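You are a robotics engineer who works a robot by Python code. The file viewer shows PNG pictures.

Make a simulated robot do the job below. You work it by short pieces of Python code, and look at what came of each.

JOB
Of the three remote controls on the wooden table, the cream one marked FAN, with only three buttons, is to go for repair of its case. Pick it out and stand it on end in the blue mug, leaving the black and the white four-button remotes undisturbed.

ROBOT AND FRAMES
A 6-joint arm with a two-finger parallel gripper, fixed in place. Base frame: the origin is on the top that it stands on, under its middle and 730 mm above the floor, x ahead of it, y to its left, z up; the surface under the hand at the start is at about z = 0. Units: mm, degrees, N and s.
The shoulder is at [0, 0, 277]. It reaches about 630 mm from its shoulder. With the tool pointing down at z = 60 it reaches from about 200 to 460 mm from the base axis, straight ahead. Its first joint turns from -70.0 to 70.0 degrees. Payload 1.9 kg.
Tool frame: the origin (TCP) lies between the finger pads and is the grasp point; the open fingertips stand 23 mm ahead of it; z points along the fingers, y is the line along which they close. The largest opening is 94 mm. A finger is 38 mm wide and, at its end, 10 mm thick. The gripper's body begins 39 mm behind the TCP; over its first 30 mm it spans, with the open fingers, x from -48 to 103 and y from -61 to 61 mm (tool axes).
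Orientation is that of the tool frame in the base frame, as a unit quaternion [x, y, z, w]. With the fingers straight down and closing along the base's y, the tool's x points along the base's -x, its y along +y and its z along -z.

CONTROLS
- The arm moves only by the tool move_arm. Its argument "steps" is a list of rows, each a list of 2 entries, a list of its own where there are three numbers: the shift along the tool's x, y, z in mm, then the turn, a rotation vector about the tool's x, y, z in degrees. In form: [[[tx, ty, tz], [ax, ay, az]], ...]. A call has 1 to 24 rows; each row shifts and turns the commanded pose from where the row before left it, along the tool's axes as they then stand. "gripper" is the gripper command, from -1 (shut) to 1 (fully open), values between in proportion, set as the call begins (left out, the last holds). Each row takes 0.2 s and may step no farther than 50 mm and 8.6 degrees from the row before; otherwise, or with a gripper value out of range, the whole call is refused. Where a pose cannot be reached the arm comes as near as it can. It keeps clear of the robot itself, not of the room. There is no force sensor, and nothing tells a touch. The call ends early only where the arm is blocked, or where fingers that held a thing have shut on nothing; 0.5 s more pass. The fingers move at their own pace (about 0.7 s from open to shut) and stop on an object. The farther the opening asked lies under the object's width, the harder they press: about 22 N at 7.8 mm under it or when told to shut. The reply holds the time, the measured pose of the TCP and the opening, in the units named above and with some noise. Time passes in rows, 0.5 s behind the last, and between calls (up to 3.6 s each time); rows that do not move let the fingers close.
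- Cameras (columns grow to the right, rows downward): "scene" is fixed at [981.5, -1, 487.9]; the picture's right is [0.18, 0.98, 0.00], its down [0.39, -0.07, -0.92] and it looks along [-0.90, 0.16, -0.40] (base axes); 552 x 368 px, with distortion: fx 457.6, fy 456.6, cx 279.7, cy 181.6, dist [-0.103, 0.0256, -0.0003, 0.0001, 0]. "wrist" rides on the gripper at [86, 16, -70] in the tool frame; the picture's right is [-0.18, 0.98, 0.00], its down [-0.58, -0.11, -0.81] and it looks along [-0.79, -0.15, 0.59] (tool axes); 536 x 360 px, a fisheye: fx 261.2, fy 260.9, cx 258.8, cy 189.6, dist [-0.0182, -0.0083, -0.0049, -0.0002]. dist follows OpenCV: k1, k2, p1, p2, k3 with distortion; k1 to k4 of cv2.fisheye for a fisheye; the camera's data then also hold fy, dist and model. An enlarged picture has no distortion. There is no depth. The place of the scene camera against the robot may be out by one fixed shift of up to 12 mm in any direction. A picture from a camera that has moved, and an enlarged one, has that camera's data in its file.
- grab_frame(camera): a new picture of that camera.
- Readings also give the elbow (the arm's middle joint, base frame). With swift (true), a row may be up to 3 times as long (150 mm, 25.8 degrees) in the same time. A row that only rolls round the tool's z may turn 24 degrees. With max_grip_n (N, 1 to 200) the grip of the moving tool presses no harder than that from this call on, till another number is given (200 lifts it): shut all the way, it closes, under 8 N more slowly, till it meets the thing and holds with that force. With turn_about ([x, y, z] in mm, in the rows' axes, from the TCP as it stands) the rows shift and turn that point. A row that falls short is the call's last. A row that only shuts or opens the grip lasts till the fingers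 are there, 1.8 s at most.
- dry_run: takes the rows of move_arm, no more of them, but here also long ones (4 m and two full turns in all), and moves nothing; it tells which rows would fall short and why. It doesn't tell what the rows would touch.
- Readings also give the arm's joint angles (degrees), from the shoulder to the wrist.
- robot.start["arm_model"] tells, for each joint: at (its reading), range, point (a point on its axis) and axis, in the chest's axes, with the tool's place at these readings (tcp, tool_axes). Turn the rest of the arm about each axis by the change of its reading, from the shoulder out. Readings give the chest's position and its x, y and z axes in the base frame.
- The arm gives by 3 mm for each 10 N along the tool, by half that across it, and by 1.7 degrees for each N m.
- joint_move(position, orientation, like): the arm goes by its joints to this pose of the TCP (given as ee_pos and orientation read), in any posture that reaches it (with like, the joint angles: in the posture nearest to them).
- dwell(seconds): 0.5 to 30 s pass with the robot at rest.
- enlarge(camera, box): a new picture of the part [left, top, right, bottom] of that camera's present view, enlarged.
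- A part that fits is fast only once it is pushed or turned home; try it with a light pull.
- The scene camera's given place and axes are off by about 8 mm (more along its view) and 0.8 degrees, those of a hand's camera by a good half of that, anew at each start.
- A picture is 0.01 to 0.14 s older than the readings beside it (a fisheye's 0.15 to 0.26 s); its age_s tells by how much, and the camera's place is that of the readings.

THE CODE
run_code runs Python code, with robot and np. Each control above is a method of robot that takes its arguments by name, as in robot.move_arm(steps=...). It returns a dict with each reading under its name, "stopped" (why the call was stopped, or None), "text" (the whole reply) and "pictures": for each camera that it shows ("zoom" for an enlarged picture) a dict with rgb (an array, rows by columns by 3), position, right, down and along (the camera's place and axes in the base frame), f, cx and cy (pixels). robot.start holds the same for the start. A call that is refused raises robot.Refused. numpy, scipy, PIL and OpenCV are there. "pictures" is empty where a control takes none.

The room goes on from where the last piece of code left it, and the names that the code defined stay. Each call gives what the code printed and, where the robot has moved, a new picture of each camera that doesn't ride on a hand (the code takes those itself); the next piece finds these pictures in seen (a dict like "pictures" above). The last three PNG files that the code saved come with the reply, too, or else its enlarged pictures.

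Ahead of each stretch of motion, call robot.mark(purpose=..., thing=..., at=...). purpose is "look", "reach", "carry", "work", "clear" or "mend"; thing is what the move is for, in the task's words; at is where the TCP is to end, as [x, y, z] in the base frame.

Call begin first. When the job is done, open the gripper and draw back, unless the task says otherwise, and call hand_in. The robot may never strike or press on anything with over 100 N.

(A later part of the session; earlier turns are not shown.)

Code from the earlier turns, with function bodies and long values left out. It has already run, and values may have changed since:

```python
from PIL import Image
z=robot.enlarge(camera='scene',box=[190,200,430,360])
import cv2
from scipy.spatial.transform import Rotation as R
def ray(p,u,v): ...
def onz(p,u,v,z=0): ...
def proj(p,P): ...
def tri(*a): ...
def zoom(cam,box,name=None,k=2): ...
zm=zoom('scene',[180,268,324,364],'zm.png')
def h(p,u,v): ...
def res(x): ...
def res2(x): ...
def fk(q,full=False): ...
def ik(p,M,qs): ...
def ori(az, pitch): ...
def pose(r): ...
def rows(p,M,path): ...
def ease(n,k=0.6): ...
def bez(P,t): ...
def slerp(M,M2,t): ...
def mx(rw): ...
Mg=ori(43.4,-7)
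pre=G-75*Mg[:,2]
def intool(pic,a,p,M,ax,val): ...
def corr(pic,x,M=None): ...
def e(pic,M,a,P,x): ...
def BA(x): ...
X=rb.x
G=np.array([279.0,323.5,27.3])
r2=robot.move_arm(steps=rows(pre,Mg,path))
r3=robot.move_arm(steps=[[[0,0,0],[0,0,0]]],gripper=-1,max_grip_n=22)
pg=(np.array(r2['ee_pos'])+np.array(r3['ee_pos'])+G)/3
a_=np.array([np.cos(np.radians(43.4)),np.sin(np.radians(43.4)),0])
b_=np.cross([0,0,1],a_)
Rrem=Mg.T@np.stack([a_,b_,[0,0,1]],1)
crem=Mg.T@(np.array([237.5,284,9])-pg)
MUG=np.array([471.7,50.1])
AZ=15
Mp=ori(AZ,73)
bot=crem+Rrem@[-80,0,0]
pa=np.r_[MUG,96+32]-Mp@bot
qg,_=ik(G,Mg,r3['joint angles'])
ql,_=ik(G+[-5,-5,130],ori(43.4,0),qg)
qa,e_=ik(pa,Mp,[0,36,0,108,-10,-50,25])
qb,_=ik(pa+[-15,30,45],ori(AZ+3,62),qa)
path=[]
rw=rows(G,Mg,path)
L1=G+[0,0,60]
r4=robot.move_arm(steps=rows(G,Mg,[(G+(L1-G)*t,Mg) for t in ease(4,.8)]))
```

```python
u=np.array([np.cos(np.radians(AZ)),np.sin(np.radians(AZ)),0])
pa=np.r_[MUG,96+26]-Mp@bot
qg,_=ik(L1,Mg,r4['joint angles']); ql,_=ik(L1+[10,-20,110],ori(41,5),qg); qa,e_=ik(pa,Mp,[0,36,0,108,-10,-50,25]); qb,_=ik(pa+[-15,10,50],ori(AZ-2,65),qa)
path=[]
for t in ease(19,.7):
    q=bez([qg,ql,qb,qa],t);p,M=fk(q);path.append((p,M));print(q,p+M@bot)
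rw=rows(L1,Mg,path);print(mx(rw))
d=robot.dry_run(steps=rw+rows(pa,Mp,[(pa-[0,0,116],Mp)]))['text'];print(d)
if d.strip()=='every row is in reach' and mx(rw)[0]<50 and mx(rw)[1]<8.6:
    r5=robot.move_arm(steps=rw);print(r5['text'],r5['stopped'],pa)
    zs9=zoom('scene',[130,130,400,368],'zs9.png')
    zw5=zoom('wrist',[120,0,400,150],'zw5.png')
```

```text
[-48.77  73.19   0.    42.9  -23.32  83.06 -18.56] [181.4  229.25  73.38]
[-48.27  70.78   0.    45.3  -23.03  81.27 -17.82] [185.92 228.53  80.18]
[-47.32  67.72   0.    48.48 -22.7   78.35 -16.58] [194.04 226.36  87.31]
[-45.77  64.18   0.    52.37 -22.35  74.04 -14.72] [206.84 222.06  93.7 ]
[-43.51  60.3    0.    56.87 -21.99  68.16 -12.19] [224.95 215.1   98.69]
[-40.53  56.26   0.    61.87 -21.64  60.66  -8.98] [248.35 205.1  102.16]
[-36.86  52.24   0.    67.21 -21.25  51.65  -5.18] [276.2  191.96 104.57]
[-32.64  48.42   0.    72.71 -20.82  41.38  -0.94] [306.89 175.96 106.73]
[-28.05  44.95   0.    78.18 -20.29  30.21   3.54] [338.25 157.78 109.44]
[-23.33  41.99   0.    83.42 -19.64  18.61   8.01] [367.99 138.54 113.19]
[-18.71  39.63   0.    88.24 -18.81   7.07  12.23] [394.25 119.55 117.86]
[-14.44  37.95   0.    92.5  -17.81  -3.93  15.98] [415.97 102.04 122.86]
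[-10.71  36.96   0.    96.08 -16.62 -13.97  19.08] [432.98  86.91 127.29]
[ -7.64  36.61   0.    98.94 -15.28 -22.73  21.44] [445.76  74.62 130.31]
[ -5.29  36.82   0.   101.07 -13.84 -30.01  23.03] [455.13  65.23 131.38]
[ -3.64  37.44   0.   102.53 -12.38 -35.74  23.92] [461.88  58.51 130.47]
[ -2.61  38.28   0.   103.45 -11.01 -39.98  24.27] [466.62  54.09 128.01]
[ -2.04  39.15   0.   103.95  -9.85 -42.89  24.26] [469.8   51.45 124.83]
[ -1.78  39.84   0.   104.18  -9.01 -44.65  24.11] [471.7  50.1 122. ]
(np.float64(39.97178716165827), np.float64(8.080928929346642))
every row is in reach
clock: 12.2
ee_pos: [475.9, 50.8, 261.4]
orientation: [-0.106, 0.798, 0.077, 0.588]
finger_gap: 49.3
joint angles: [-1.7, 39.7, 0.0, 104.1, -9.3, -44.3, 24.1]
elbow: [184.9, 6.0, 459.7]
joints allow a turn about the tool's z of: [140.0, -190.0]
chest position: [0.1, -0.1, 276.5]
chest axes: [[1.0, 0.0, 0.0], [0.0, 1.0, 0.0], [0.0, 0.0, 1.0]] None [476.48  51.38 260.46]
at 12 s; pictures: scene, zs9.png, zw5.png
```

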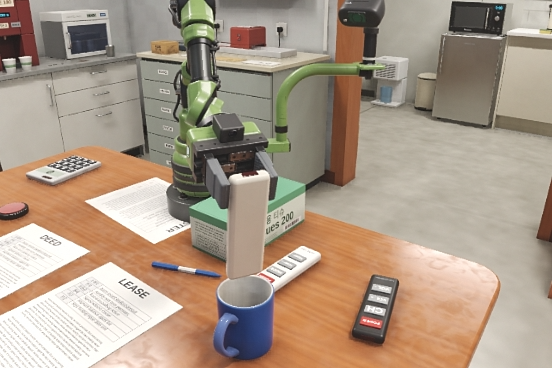

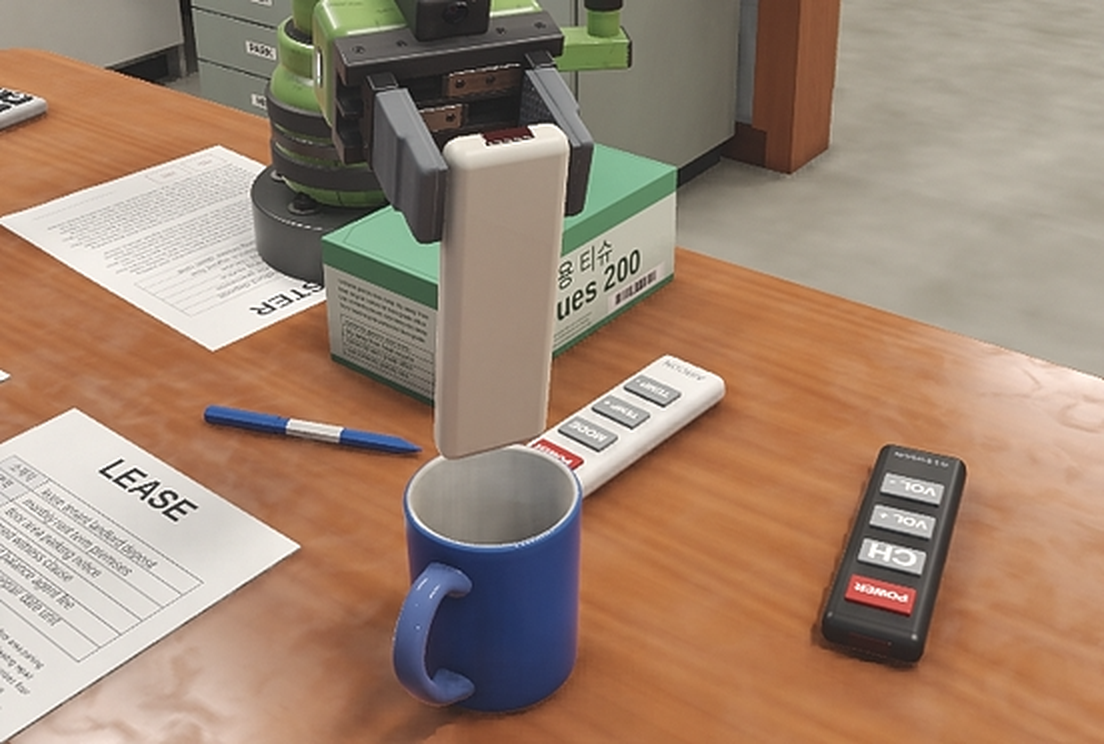

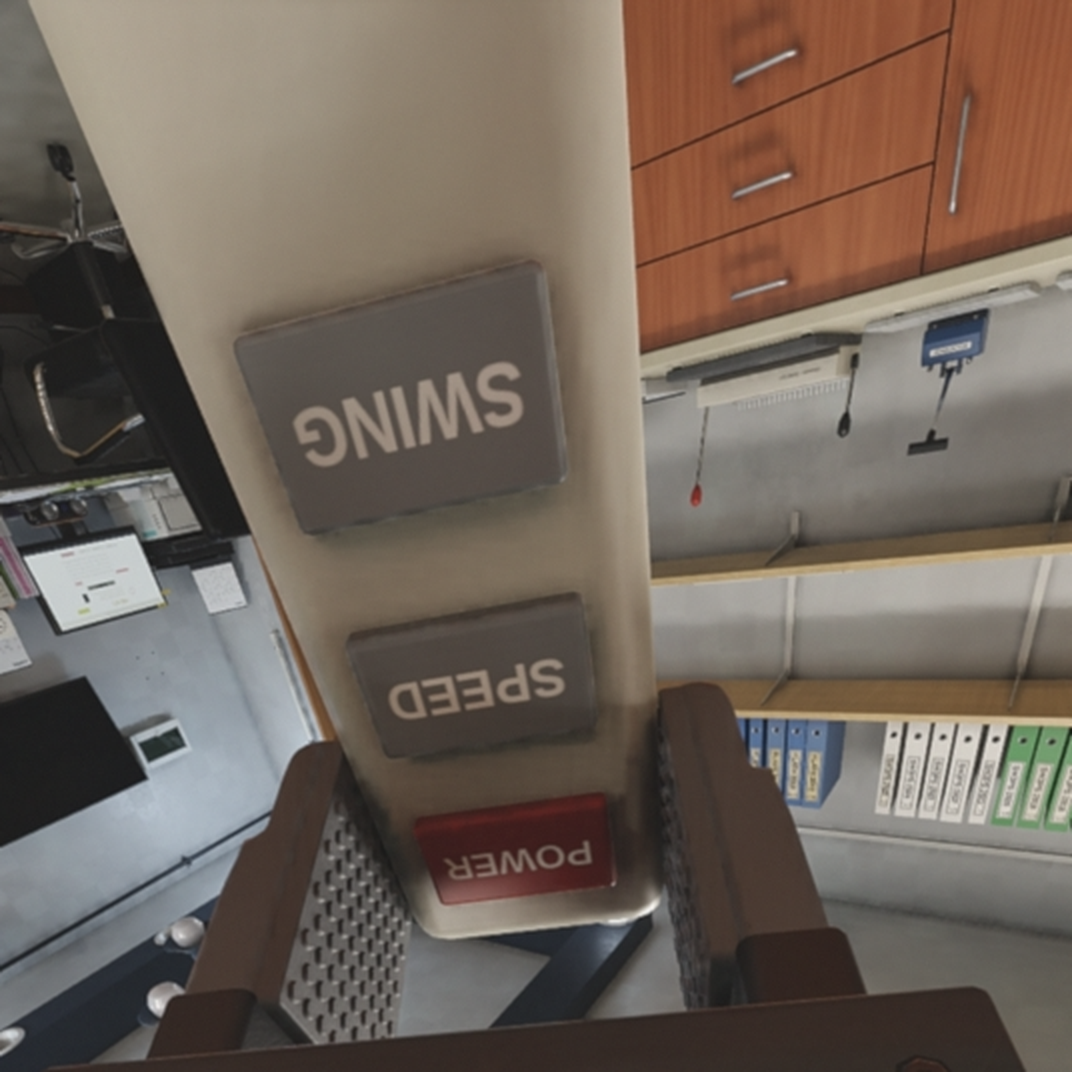

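```python
from PIL import ImageDraw
from scipy.spatial import ConvexHull
p5,M5=pose(r5)
sph=np.random.default_rng(0).normal(size=(300,3));sph/=np.linalg.norm(sph,axis=1)[:,None]
body=np.concatenate([np.array([i*74,j*18.6,k*3])+6*sph for i in(-1,1) for j in(-1,1) for k in(-1,1)])@Rrem.T+crem
def overlay(pic,picc,p,M,name):
    im=Image.fromarray(pic['rgb']);im=im.resize((im.width*2,im.height*2),Image.LANCZOS);D=ImageDraw.Draw(im)
    uv=proj(picc,p+body@M.T)*2+.5;hv=uv[ConvexHull(uv).vertices];D.line([tuple(a) for a in hv]+[tuple(hv[0])],fill=(255,0,0))
    th=np.linspace(0,2*np.pi,80)
    for rr,zz in((36,94),(40.3,94)):
        D.line([tuple(a) for a in proj(picc,np.c_[MUG[0]+rr*np.cos(th),MUG[1]+rr*np.sin(th),th*0+zz])*2+.5],fill=(0,255,0))
    im.save(name)
za=zoom('scene',[195,250,295,317]);overlay(za,corr(za,X),p5,M5,'za.png')
zb2=zoom('scene',[140,160,365,310]);overlay(zb2,corr(zb2,X),p5,M5,'zb2.png')
zc=zoom('wrist',[0,0,536,100]);overlay(zc,corr(zc,X,M5),p5,M5,'zc.png')
```

```text
at 12 s; pictures: za.png, zb2.png, zc.png
```

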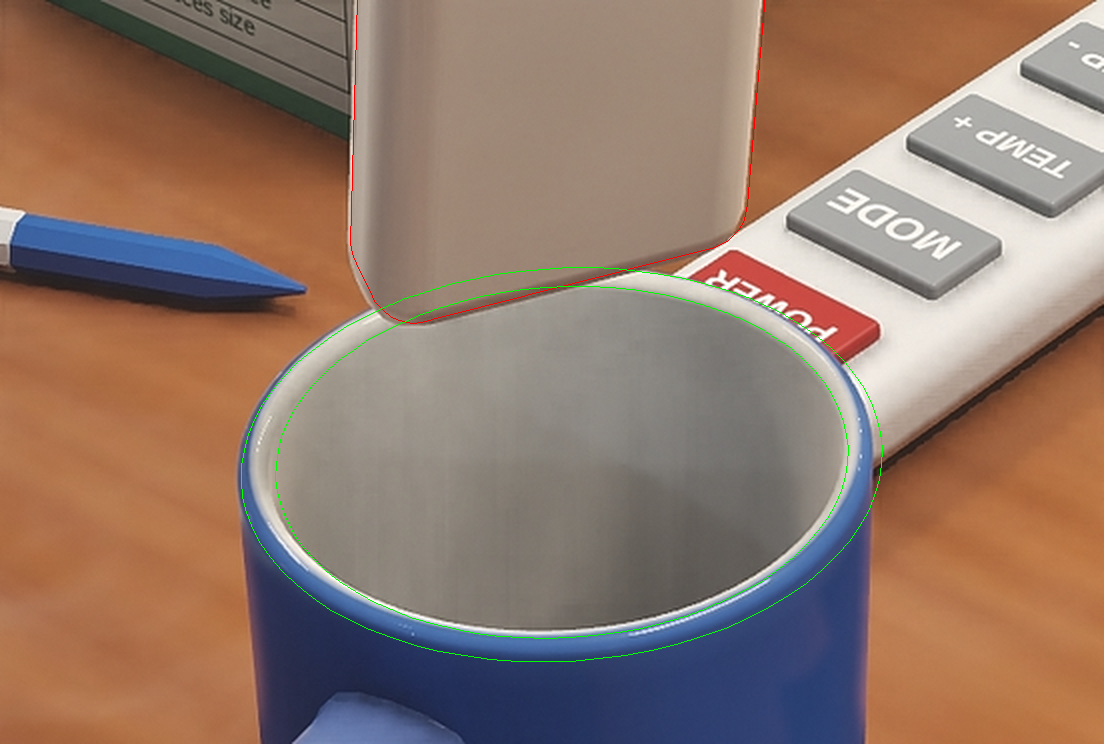

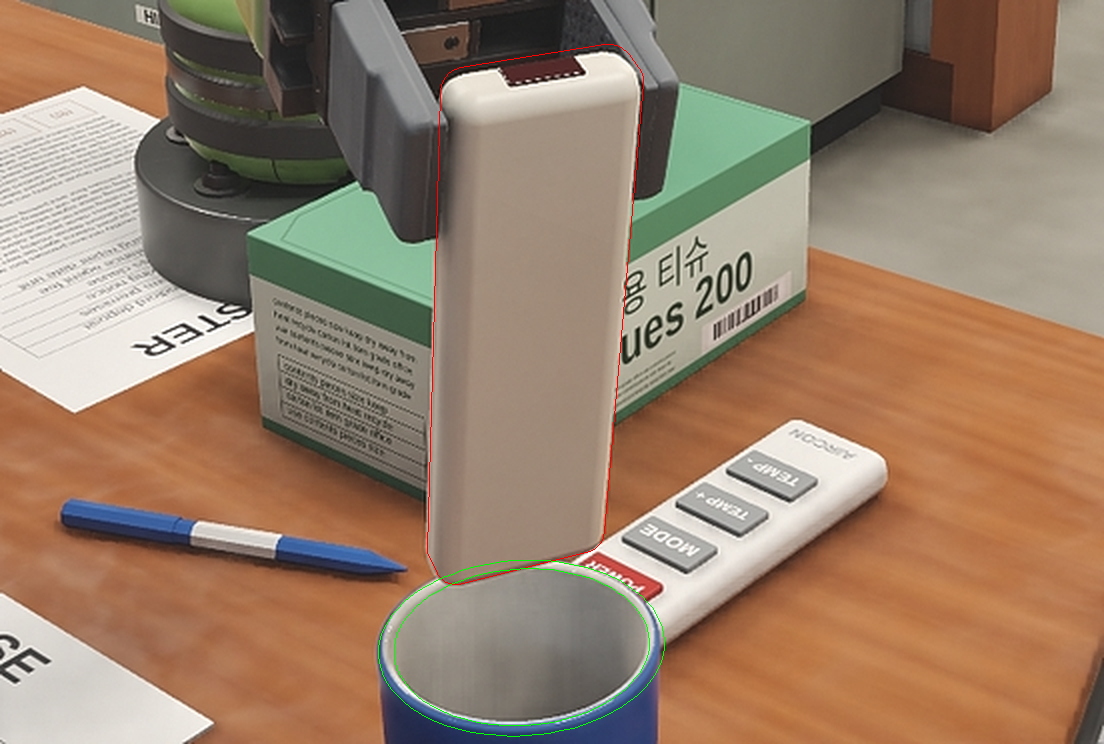

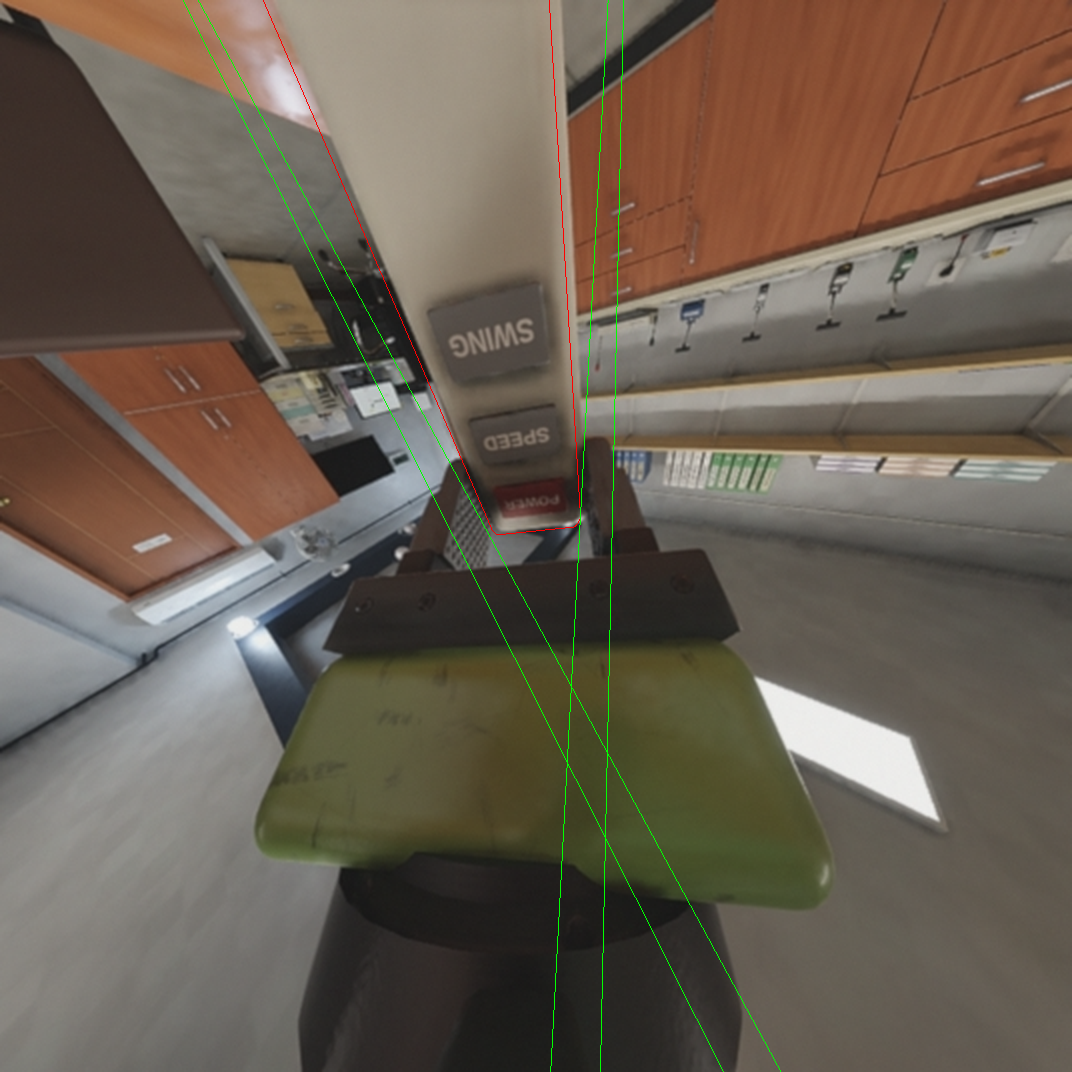

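```python
pf=pa+3.5*u+[0,-0.3,-114.5]
robot.mark(purpose='carry',thing='cream FAN remote into the blue mug',at=pf.tolist())
ts=[.07,.2,.36,.52,.67,.79,.88,.94,.975,1]
r6=robot.move_arm(steps=rows(pa,Mp,[(pa+(pf-pa)*t,Mp) for t in ts]));print(r6['text'],r6['stopped'],pf)
p6,M6=pose(r6);print('lowest',(p6+body@M6.T)[:,2].min(),np.degrees(R.from_matrix(Mp.T@M6).as_rotvec()))
zd=zoom('scene',[150,235,350,368]);overlay(zd,corr(zd,X),p6,M6,'zd.png')
za2=zoom('scene',[195,250,295,317],'za2.png')
zw6=zoom('wrist',[120,0,400,150],'zw6.png')
```

```text
clock: 14.4
ee_pos: [480.5, 51.8, 147.6]
orientation: [-0.106, 0.798, 0.077, 0.588]
finger_gap: 49.3
joint angles: [-1.8, 60.9, 0.0, 100.1, 1.7, -63.7, 22.4]
elbow: [239.1, 9.4, 380.5]
joints allow a turn about the tool's z of: [150.0, -190.0]
chest position: [0.1, -0.1, 276.5]
chest axes: [[1.0, 0.0, 0.0], [0.0, 1.0, 0.0], [0.0, 0.0, 1.0]] None [479.86  51.99 145.96]
lowest 8.60092265052765 [-0.03  0.24 -0.11]
at 14 s; pictures: scene, zd.png, za2.png, zw6.png
```

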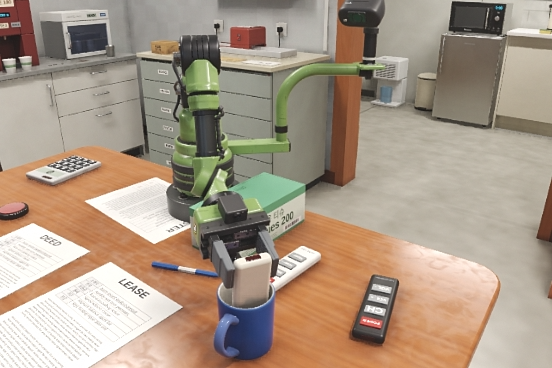

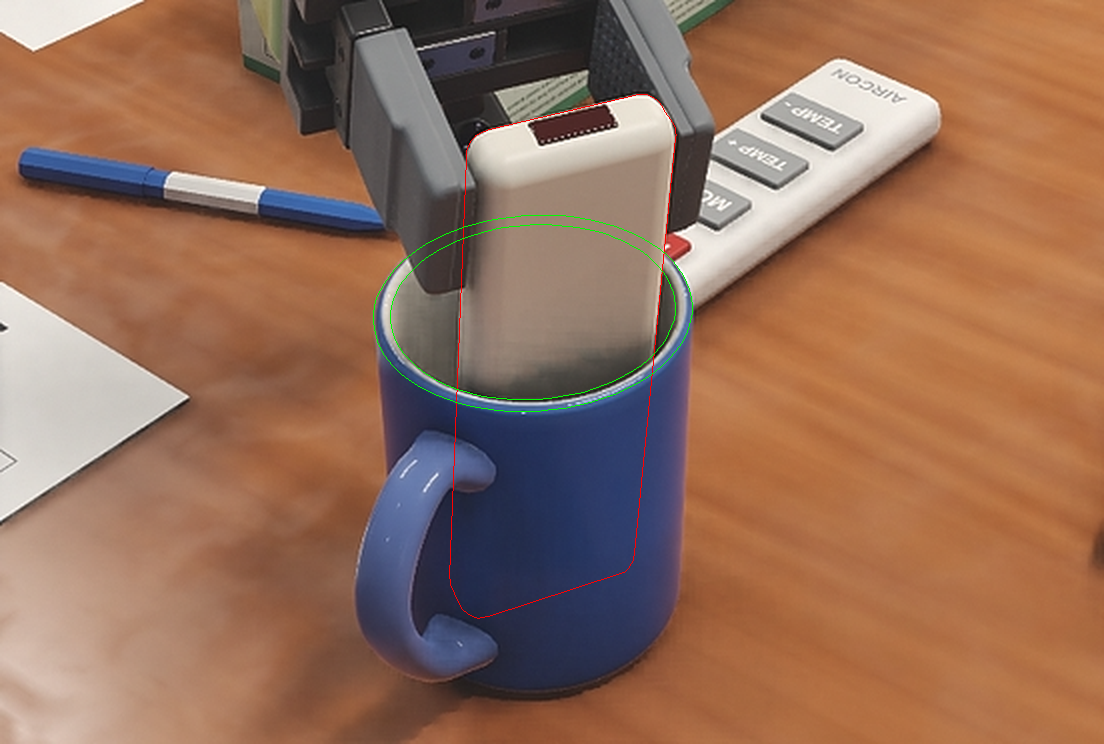

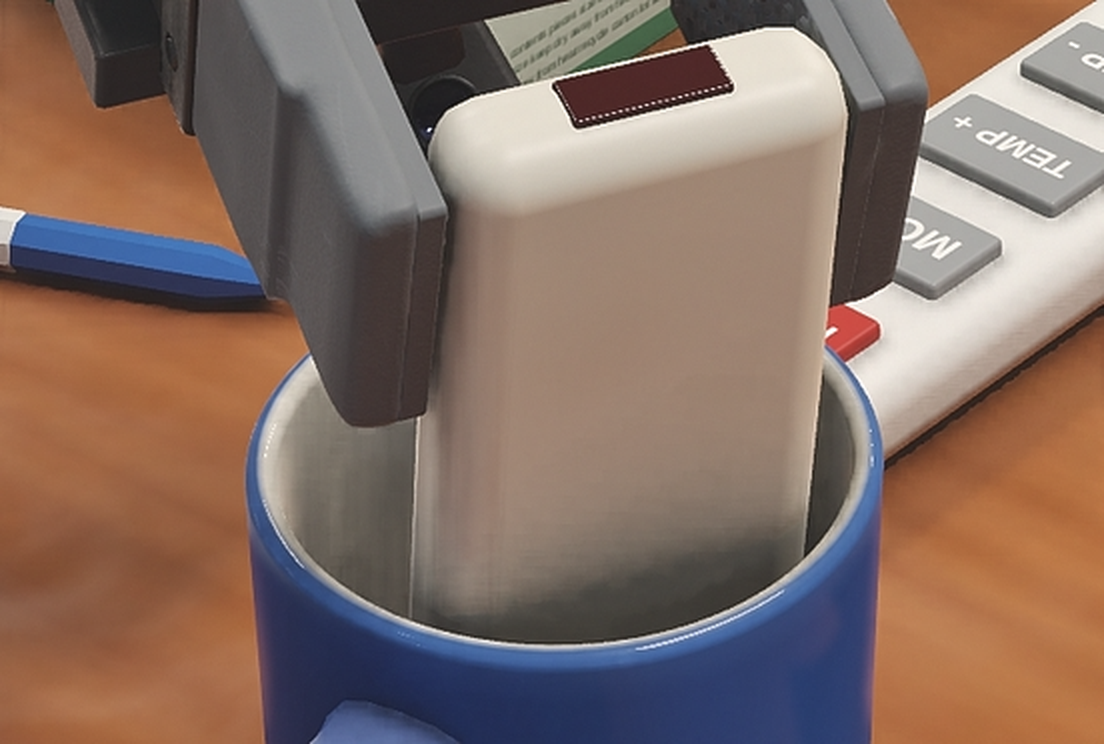

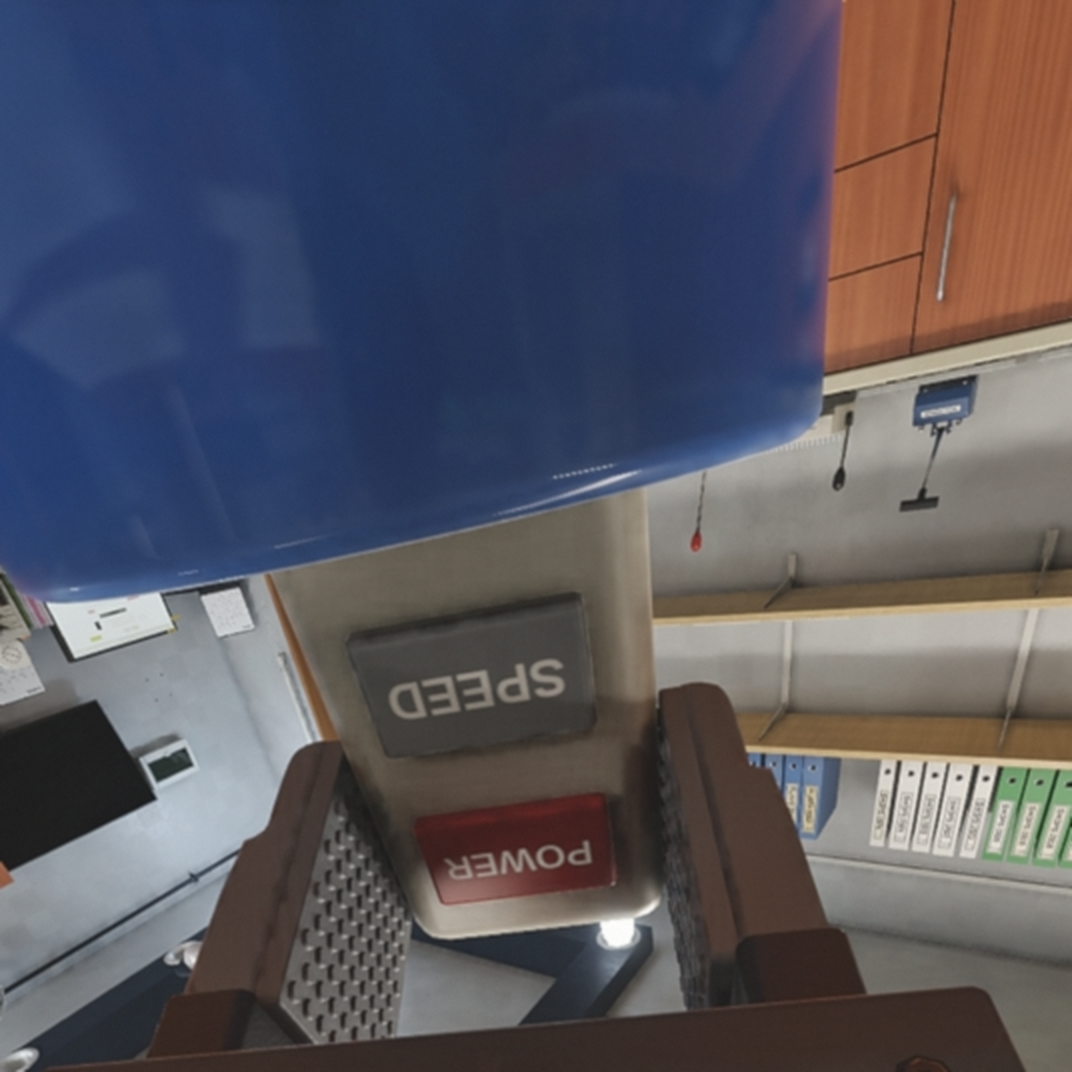

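```python
zm2=zoom('scene',[180,268,324,364],'zm2.png')
def shift(A,B,box,m=8):
    l,t,r,b=box;T=A[t:b,l:r];S=B[max(t-m,0):b+m,l-m:r+m]
    k=4;T=cv2.resize(T,None,fx=k,fy=k,interpolation=cv2.INTER_CUBIC);S=cv2.resize(S,None,fx=k,fy=k,interpolation=cv2.INTER_CUBIC)
    c=cv2.matchTemplate(S,T,cv2.TM_CCOEFF_NORMED);_,v,_,xy=cv2.minMaxLoc(c);return np.array(xy)/k-m,round(v,2)
for n,b in dict(rimfront=(190,150,310,165),base=(230,300,360,360),handle_lo=(135,295,235,348),handle_hi=(150,165,235,215)).items(): print(n,shift(zm['rgb'],zm2['rgb'],b))
print('in grip',shift(zw5['rgb'],zw6['rgb'],(180,300,300,380)),shift(zw5['rgb'],zw6['rgb'],(205,395,310,455)))
```

```text
rimfront (array([4.25, 5.  ]), 0.99)
base (array([0.25, 0.25]), 1.0)
handle_lo (array([0.25, 1.  ]), 0.98)
handle_hi (array([2.5 , 3.75]), 0.98)
in grip (array([0., 0.]), 0.93) (array([0., 0.]), 0.97)
at 14 s; pictures: zm2.png
```

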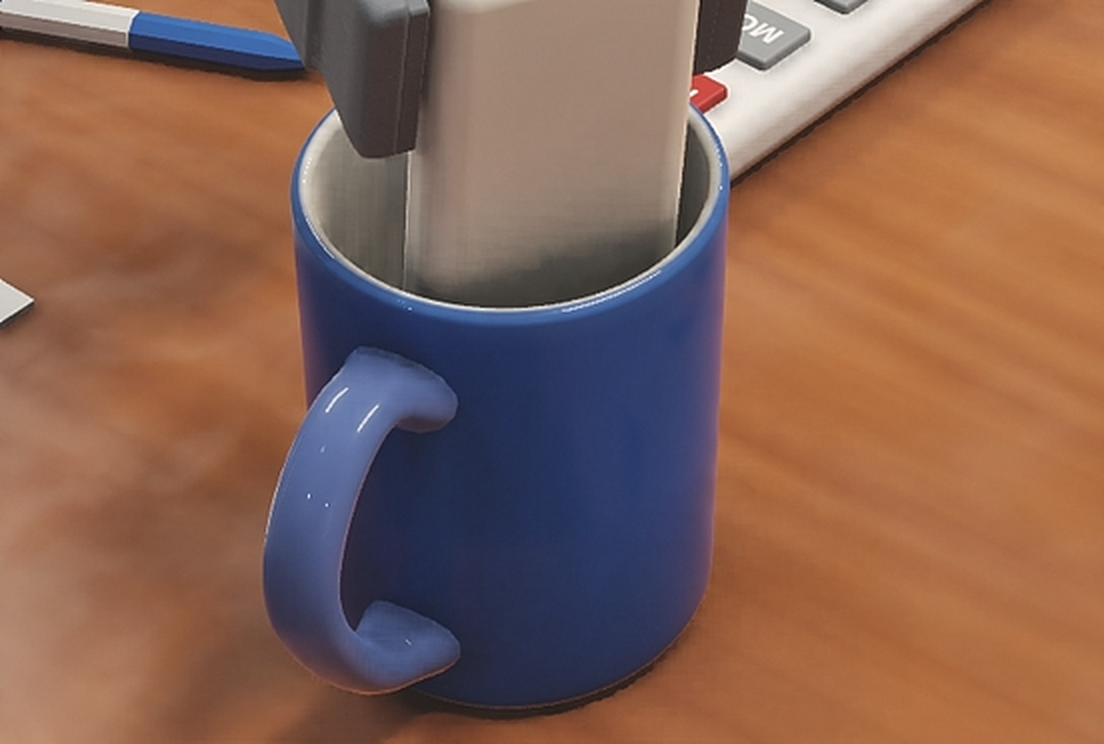

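```python
pf2=pf-3.9*u+[0,0,-2.5]
robot.mark(purpose='mend',thing='cream FAN remote in the blue mug',at=pf2.tolist())
r7=robot.move_arm(steps=rows(pf,Mp,[(pf-2.6*u+[0,0,-.6],Mp),(pf-3.7*u+[0,0,-1.6],Mp),(pf2,Mp)]));print(r7['text'],r7['stopped'],pf2)
p7,M7=pose(r7);print('lowest',(p7+body@M7.T)[:,2].min(),np.degrees(R.from_matrix(Mp.T@M7).as_rotvec()))
zm3=zoom('scene',[180,268,324,364],'zm3.png')
za3=zoom('scene',[195,250,295,317],'za3.png')
zw7=zoom('wrist',[120,0,400,150],'zw7.png')
for n,b in dict(rimfront=(190,150,310,165),base=(230,300,360,360),handle_lo=(135,295,235,348),handle_hi=(150,165,235,215)).items(): print(n,shift(zm['rgb'],zm3['rgb'],b))
print('in grip',shift(zw5['rgb'],zw7['rgb'],(180,300,300,380)),shift(zw5['rgb'],zw7['rgb'],(205,395,310,455)))
print(fk(r6['joint angles'])[0],fk(r7['joint angles'])[0])
```

```text
clock: 15.2
ee_pos: [476.4, 51.4, 147.5]
orientation: [-0.105, 0.794, 0.078, 0.593]
finger_gap: 49.3
joint angles: [-1.7, 61.1, 0.0, 101.0, 2.6, -65.9, 22.8]
elbow: [237.1, 9.3, 380.4]
joints allow a turn about the tool's z of: [150.0, -190.0]
chest position: [0.1, -0.1, 276.5]
chest axes: [[1.0, 0.0, 0.0001], [0.0, 1.0, 0.0], [-0.0001, 0.0, 1.0]] None [476.1   50.98 143.46]
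lowest 8.506353694655587 [-0.03 -0.5  -0.05]
rimfront (array([2.5 , 1.25]), 0.99)
base (array([0.5, 0. ]), 1.0)
handle_lo (array([0.5 , 0.25]), 0.99)
handle_hi (array([1.25, 1.  ]), 0.99)
in grip (array([0., 0.]), 0.93) (array([0., 0.]), 0.95)
[479.82  51.52 147.78] [477.3   50.95 147.38]
at 15 s; pictures: scene, zm3.png, za3.png, zw7.png
```

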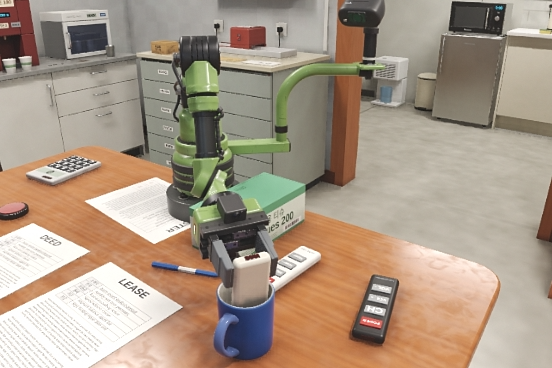

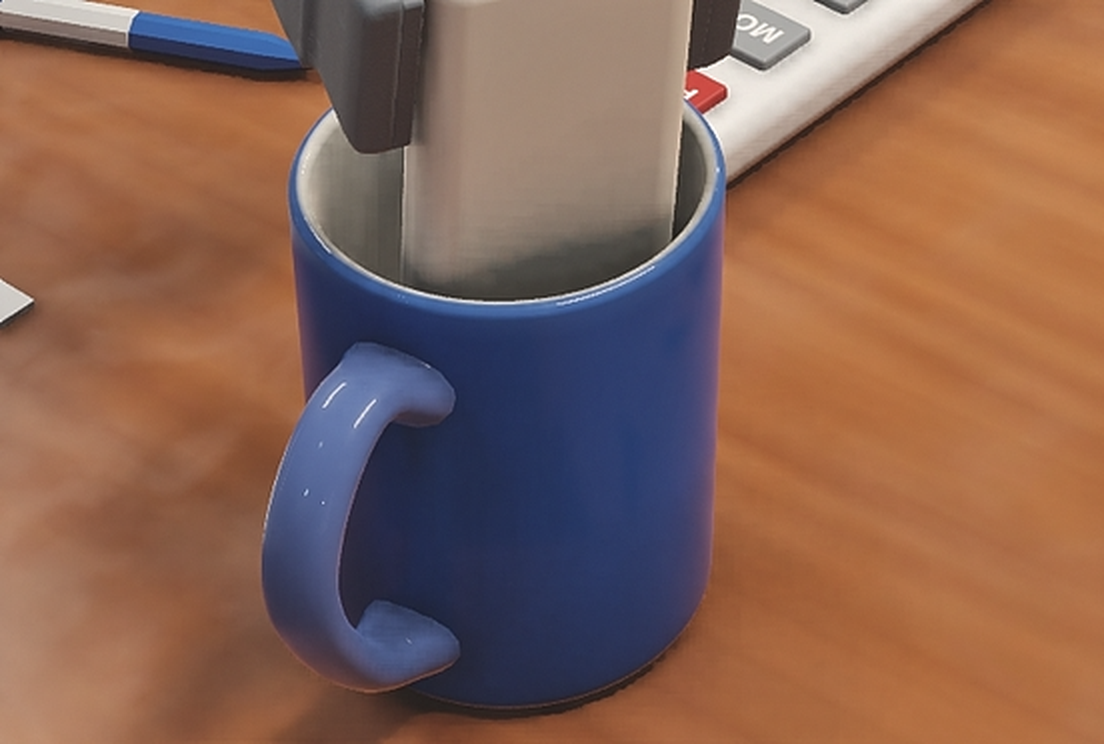

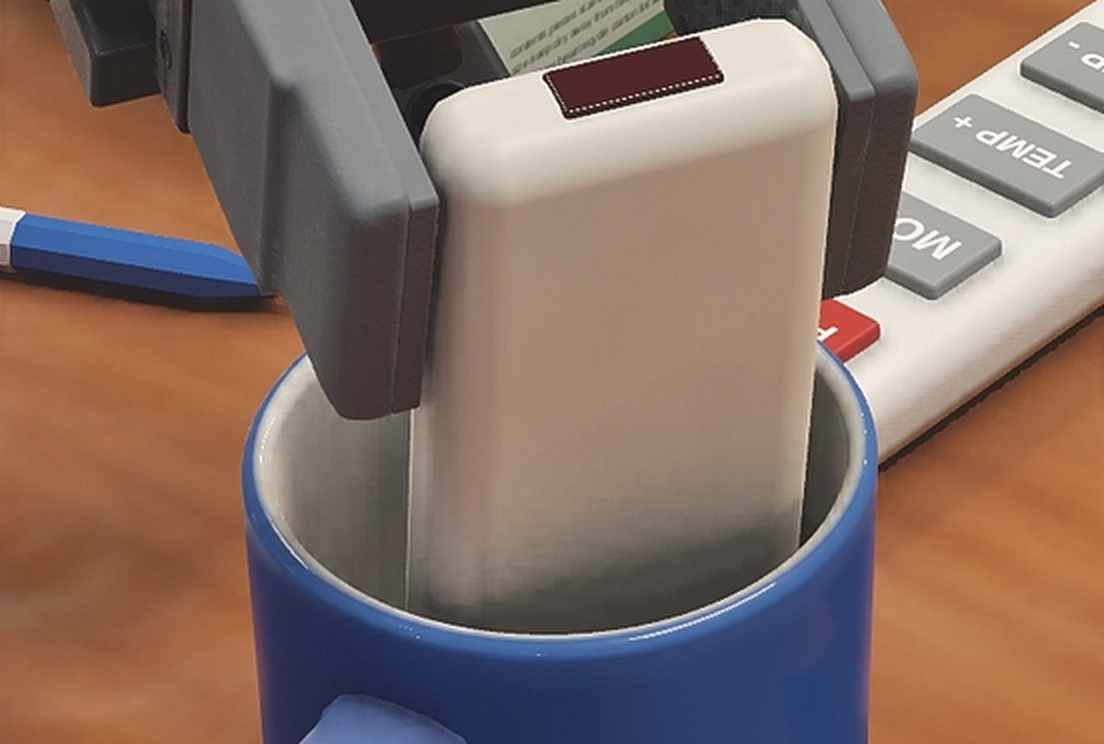

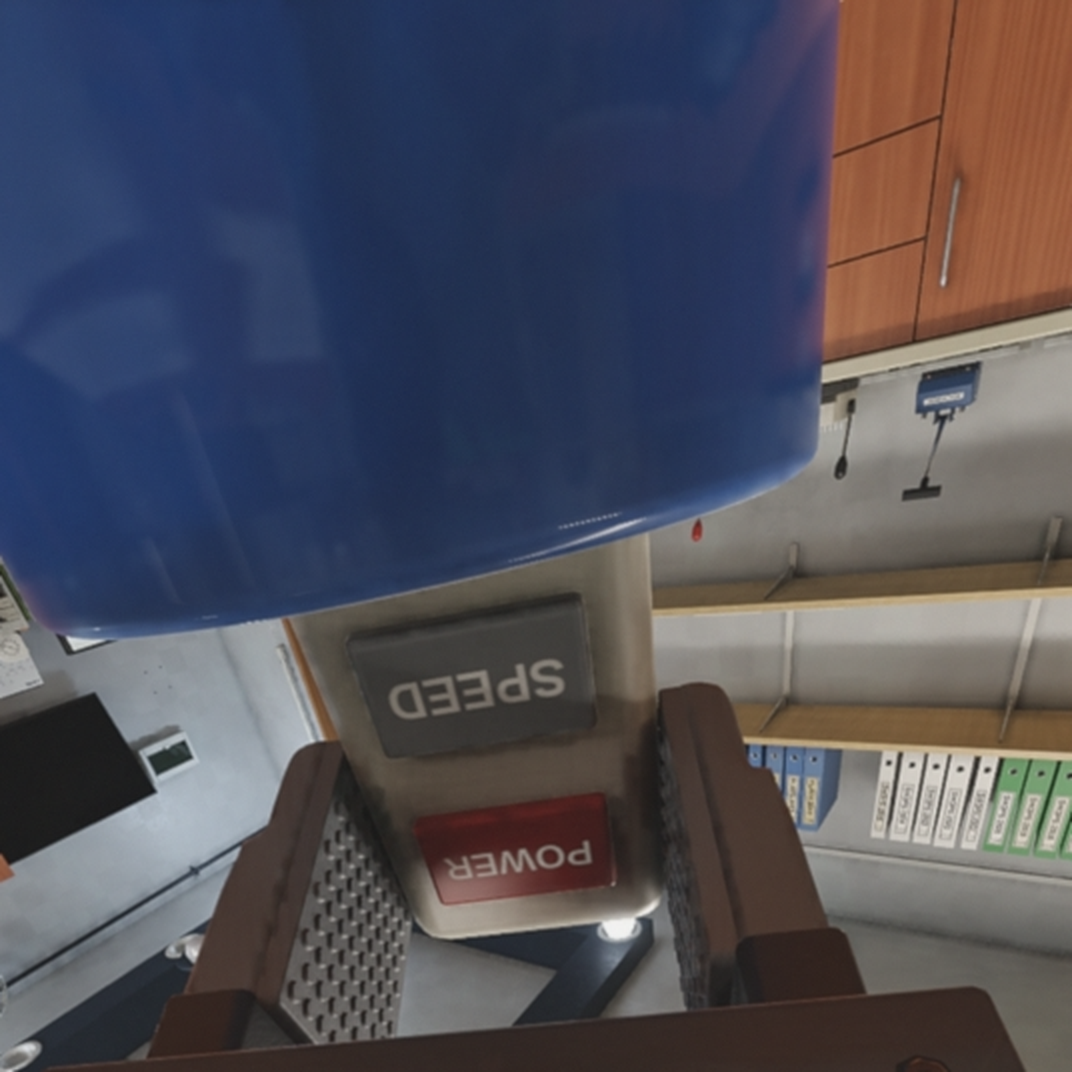

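```python
pe=pf2-70*u+[0,0,125]
robot.mark(purpose='clear',thing='cream FAN remote in the blue mug',at=pe.tolist())
path=[(bez([pf2,pf2-55*u+[0,0,30],pe],t),Mp) for t in ease(8,.8)]
rw=rows(pf2,Mp,path)
d=robot.dry_run(steps=rw)['text'];print(d)
r8=robot.move_arm(steps=[[[0,0,0],[0,0,0]]],gripper=1);print(r8['text'])
if r8['finger_gap']>80 and d.strip()=='every row is in reach':
    r9=robot.move_arm(steps=rw);print(r9['text'],r9['stopped'])
zm4=zoom('scene',[180,268,324,364])
for n,b in dict(rimfront=(190,150,310,165),base=(230,300,360,360),handle_lo=(135,295,235,348),handle_hi=(150,165,235,215)).items(): print(n,shift(zm['rgb'],zm4['rgb'],b))
ze=zoom('scene',[190,200,430,360],'ze.png')
z00=z['pictures']['zoom']['rgb']
print('black',shift(z00,ze['rgb'],(370,170,480,335)),'white',shift(z00,ze['rgb'],(205,105,300,170)),'box',shift(z00,ze['rgb'],(105,20,255,90)))
w9=robot.grab_frame(camera='wrist')['pictures']['wrist'];Image.fromarray(w9['rgb']).save('w9.png')
```

```text
every row is in reach
clock: 15.7
ee_pos: [477.5, 51.0, 143.0]
orientation: [-0.104, 0.795, 0.079, 0.592]
finger_gap: 94.2
joint angles: [-1.7, 61.7, 0.0, 100.9, 2.8, -66.3, 22.9]
elbow: [235.7, 6.4, 380.3]
joints allow a turn about the tool's z of: [150.0, -190.0]
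chest position: [0.1, -0.1, 276.5]
chest axes: [[1.0, 0.0, 0.0], [0.0, 1.0, 0.0], [0.0, 0.0, 1.0]]
clock: 17.8
ee_pos: [409.1, 32.8, 267.7]
orientation: [-0.104, 0.796, 0.079, 0.591]
finger_gap: 94.2
joint angles: [1.9, 29.0, 0.0, 126.0, -5.9, -57.9, 24.8]
elbow: [146.6, -6.1, 491.1]
joints allow a turn about the tool's z of: [140.0, -190.0]
chest position: [0.1, -0.1, 276.5]
chest axes: [[1.0, 0.0, 0.0], [0.0, 1.0, 0.0], [0.0, 0.0, 1.0]] None
rimfront (array([0.25, 0.25]), 0.99)
base (array([0.25, 0.  ]), 1.0)
handle_lo (array([0., 0.]), 1.0)
handle_hi (array([0.  , 0.25]), 1.0)
black (array([0., 0.]), 1.0) white (array([0., 0.]), 1.0) box (array([0., 0.]), 0.94)
at 18 s; pictures: scene, ze.png, w9.png
```

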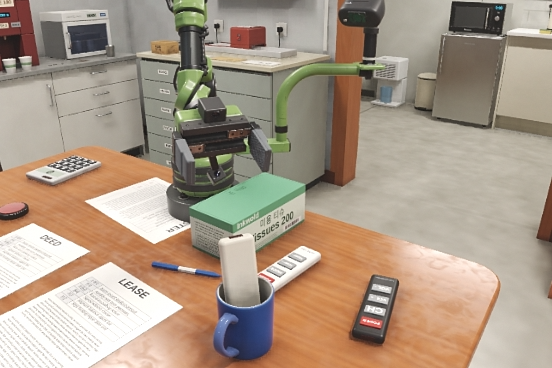

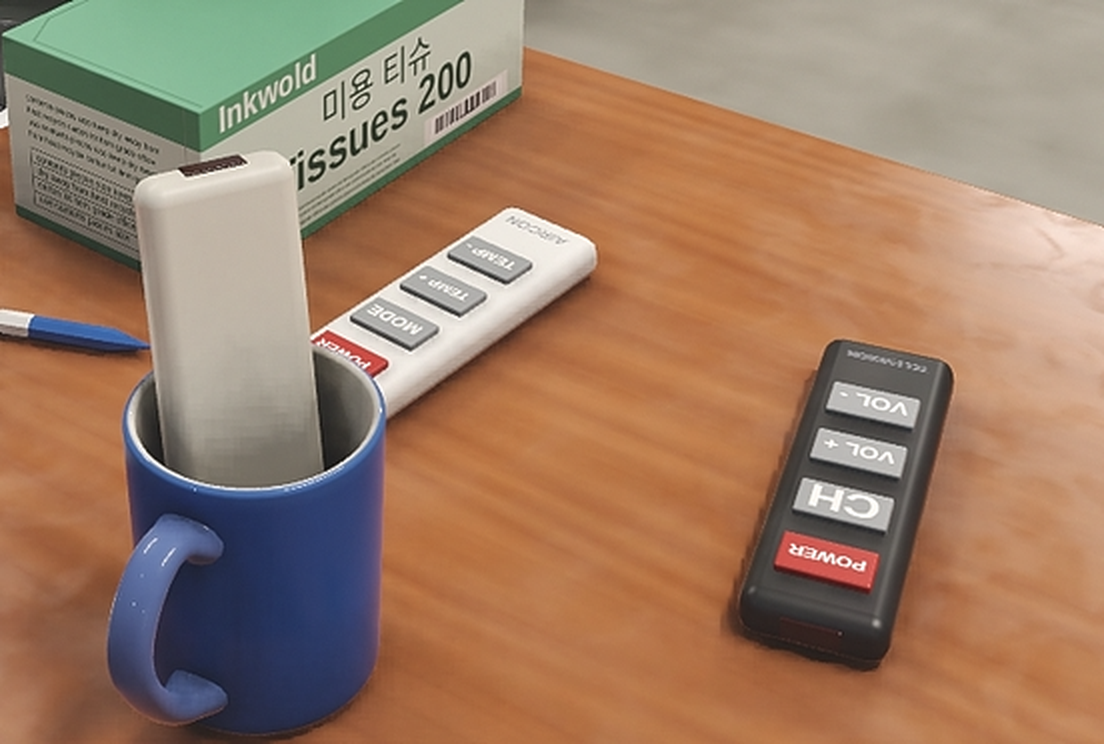

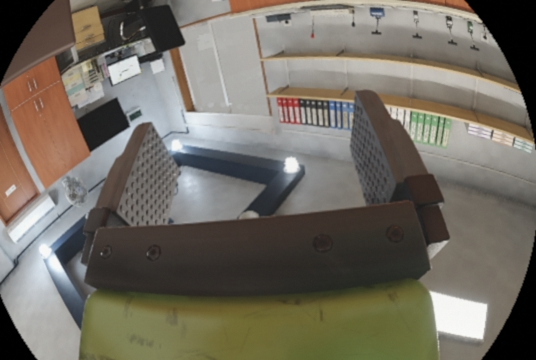

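```python
robot.dwell(seconds=1.0)
ze2=zoom('scene',[190,200,430,360],'ze2.png')
print(shift(ze['rgb'],ze2['rgb'],(70,75,150,130)))
top=onz(*h(corr(ze2,X),213,166),165);print('top',top,'lean',np.degrees(np.arctan(np.linalg.norm(top[:2]-MUG)/158)))
```

```text
(array([0., 0.]), 1.0)
top [442.25  41.22 165.  ] lean 11.016179872873963
at 19 s; pictures: scene, ze2.png
```

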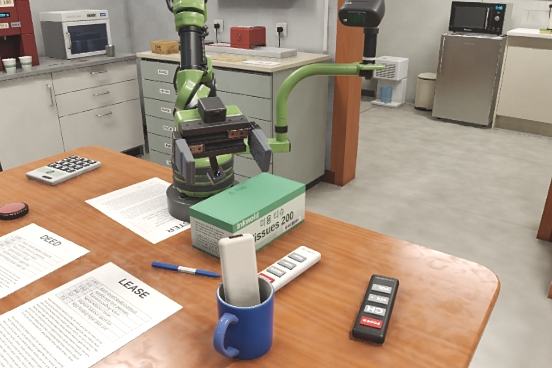

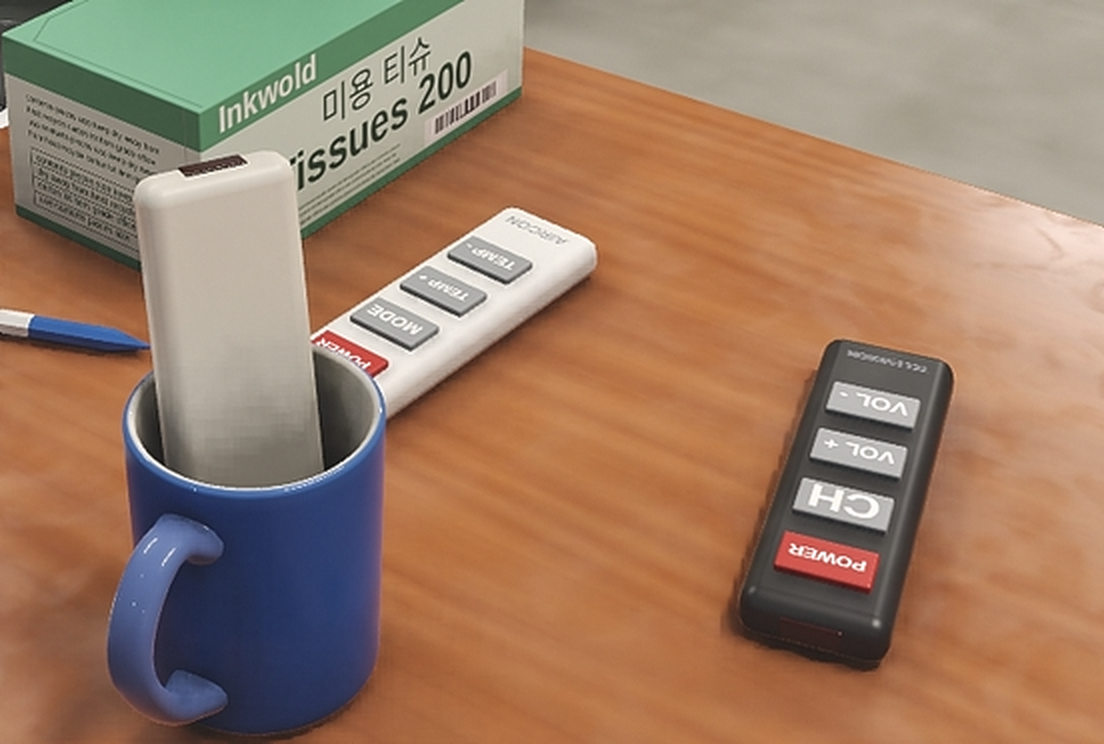

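Request:
hand_in()

```text
Handed in.
```

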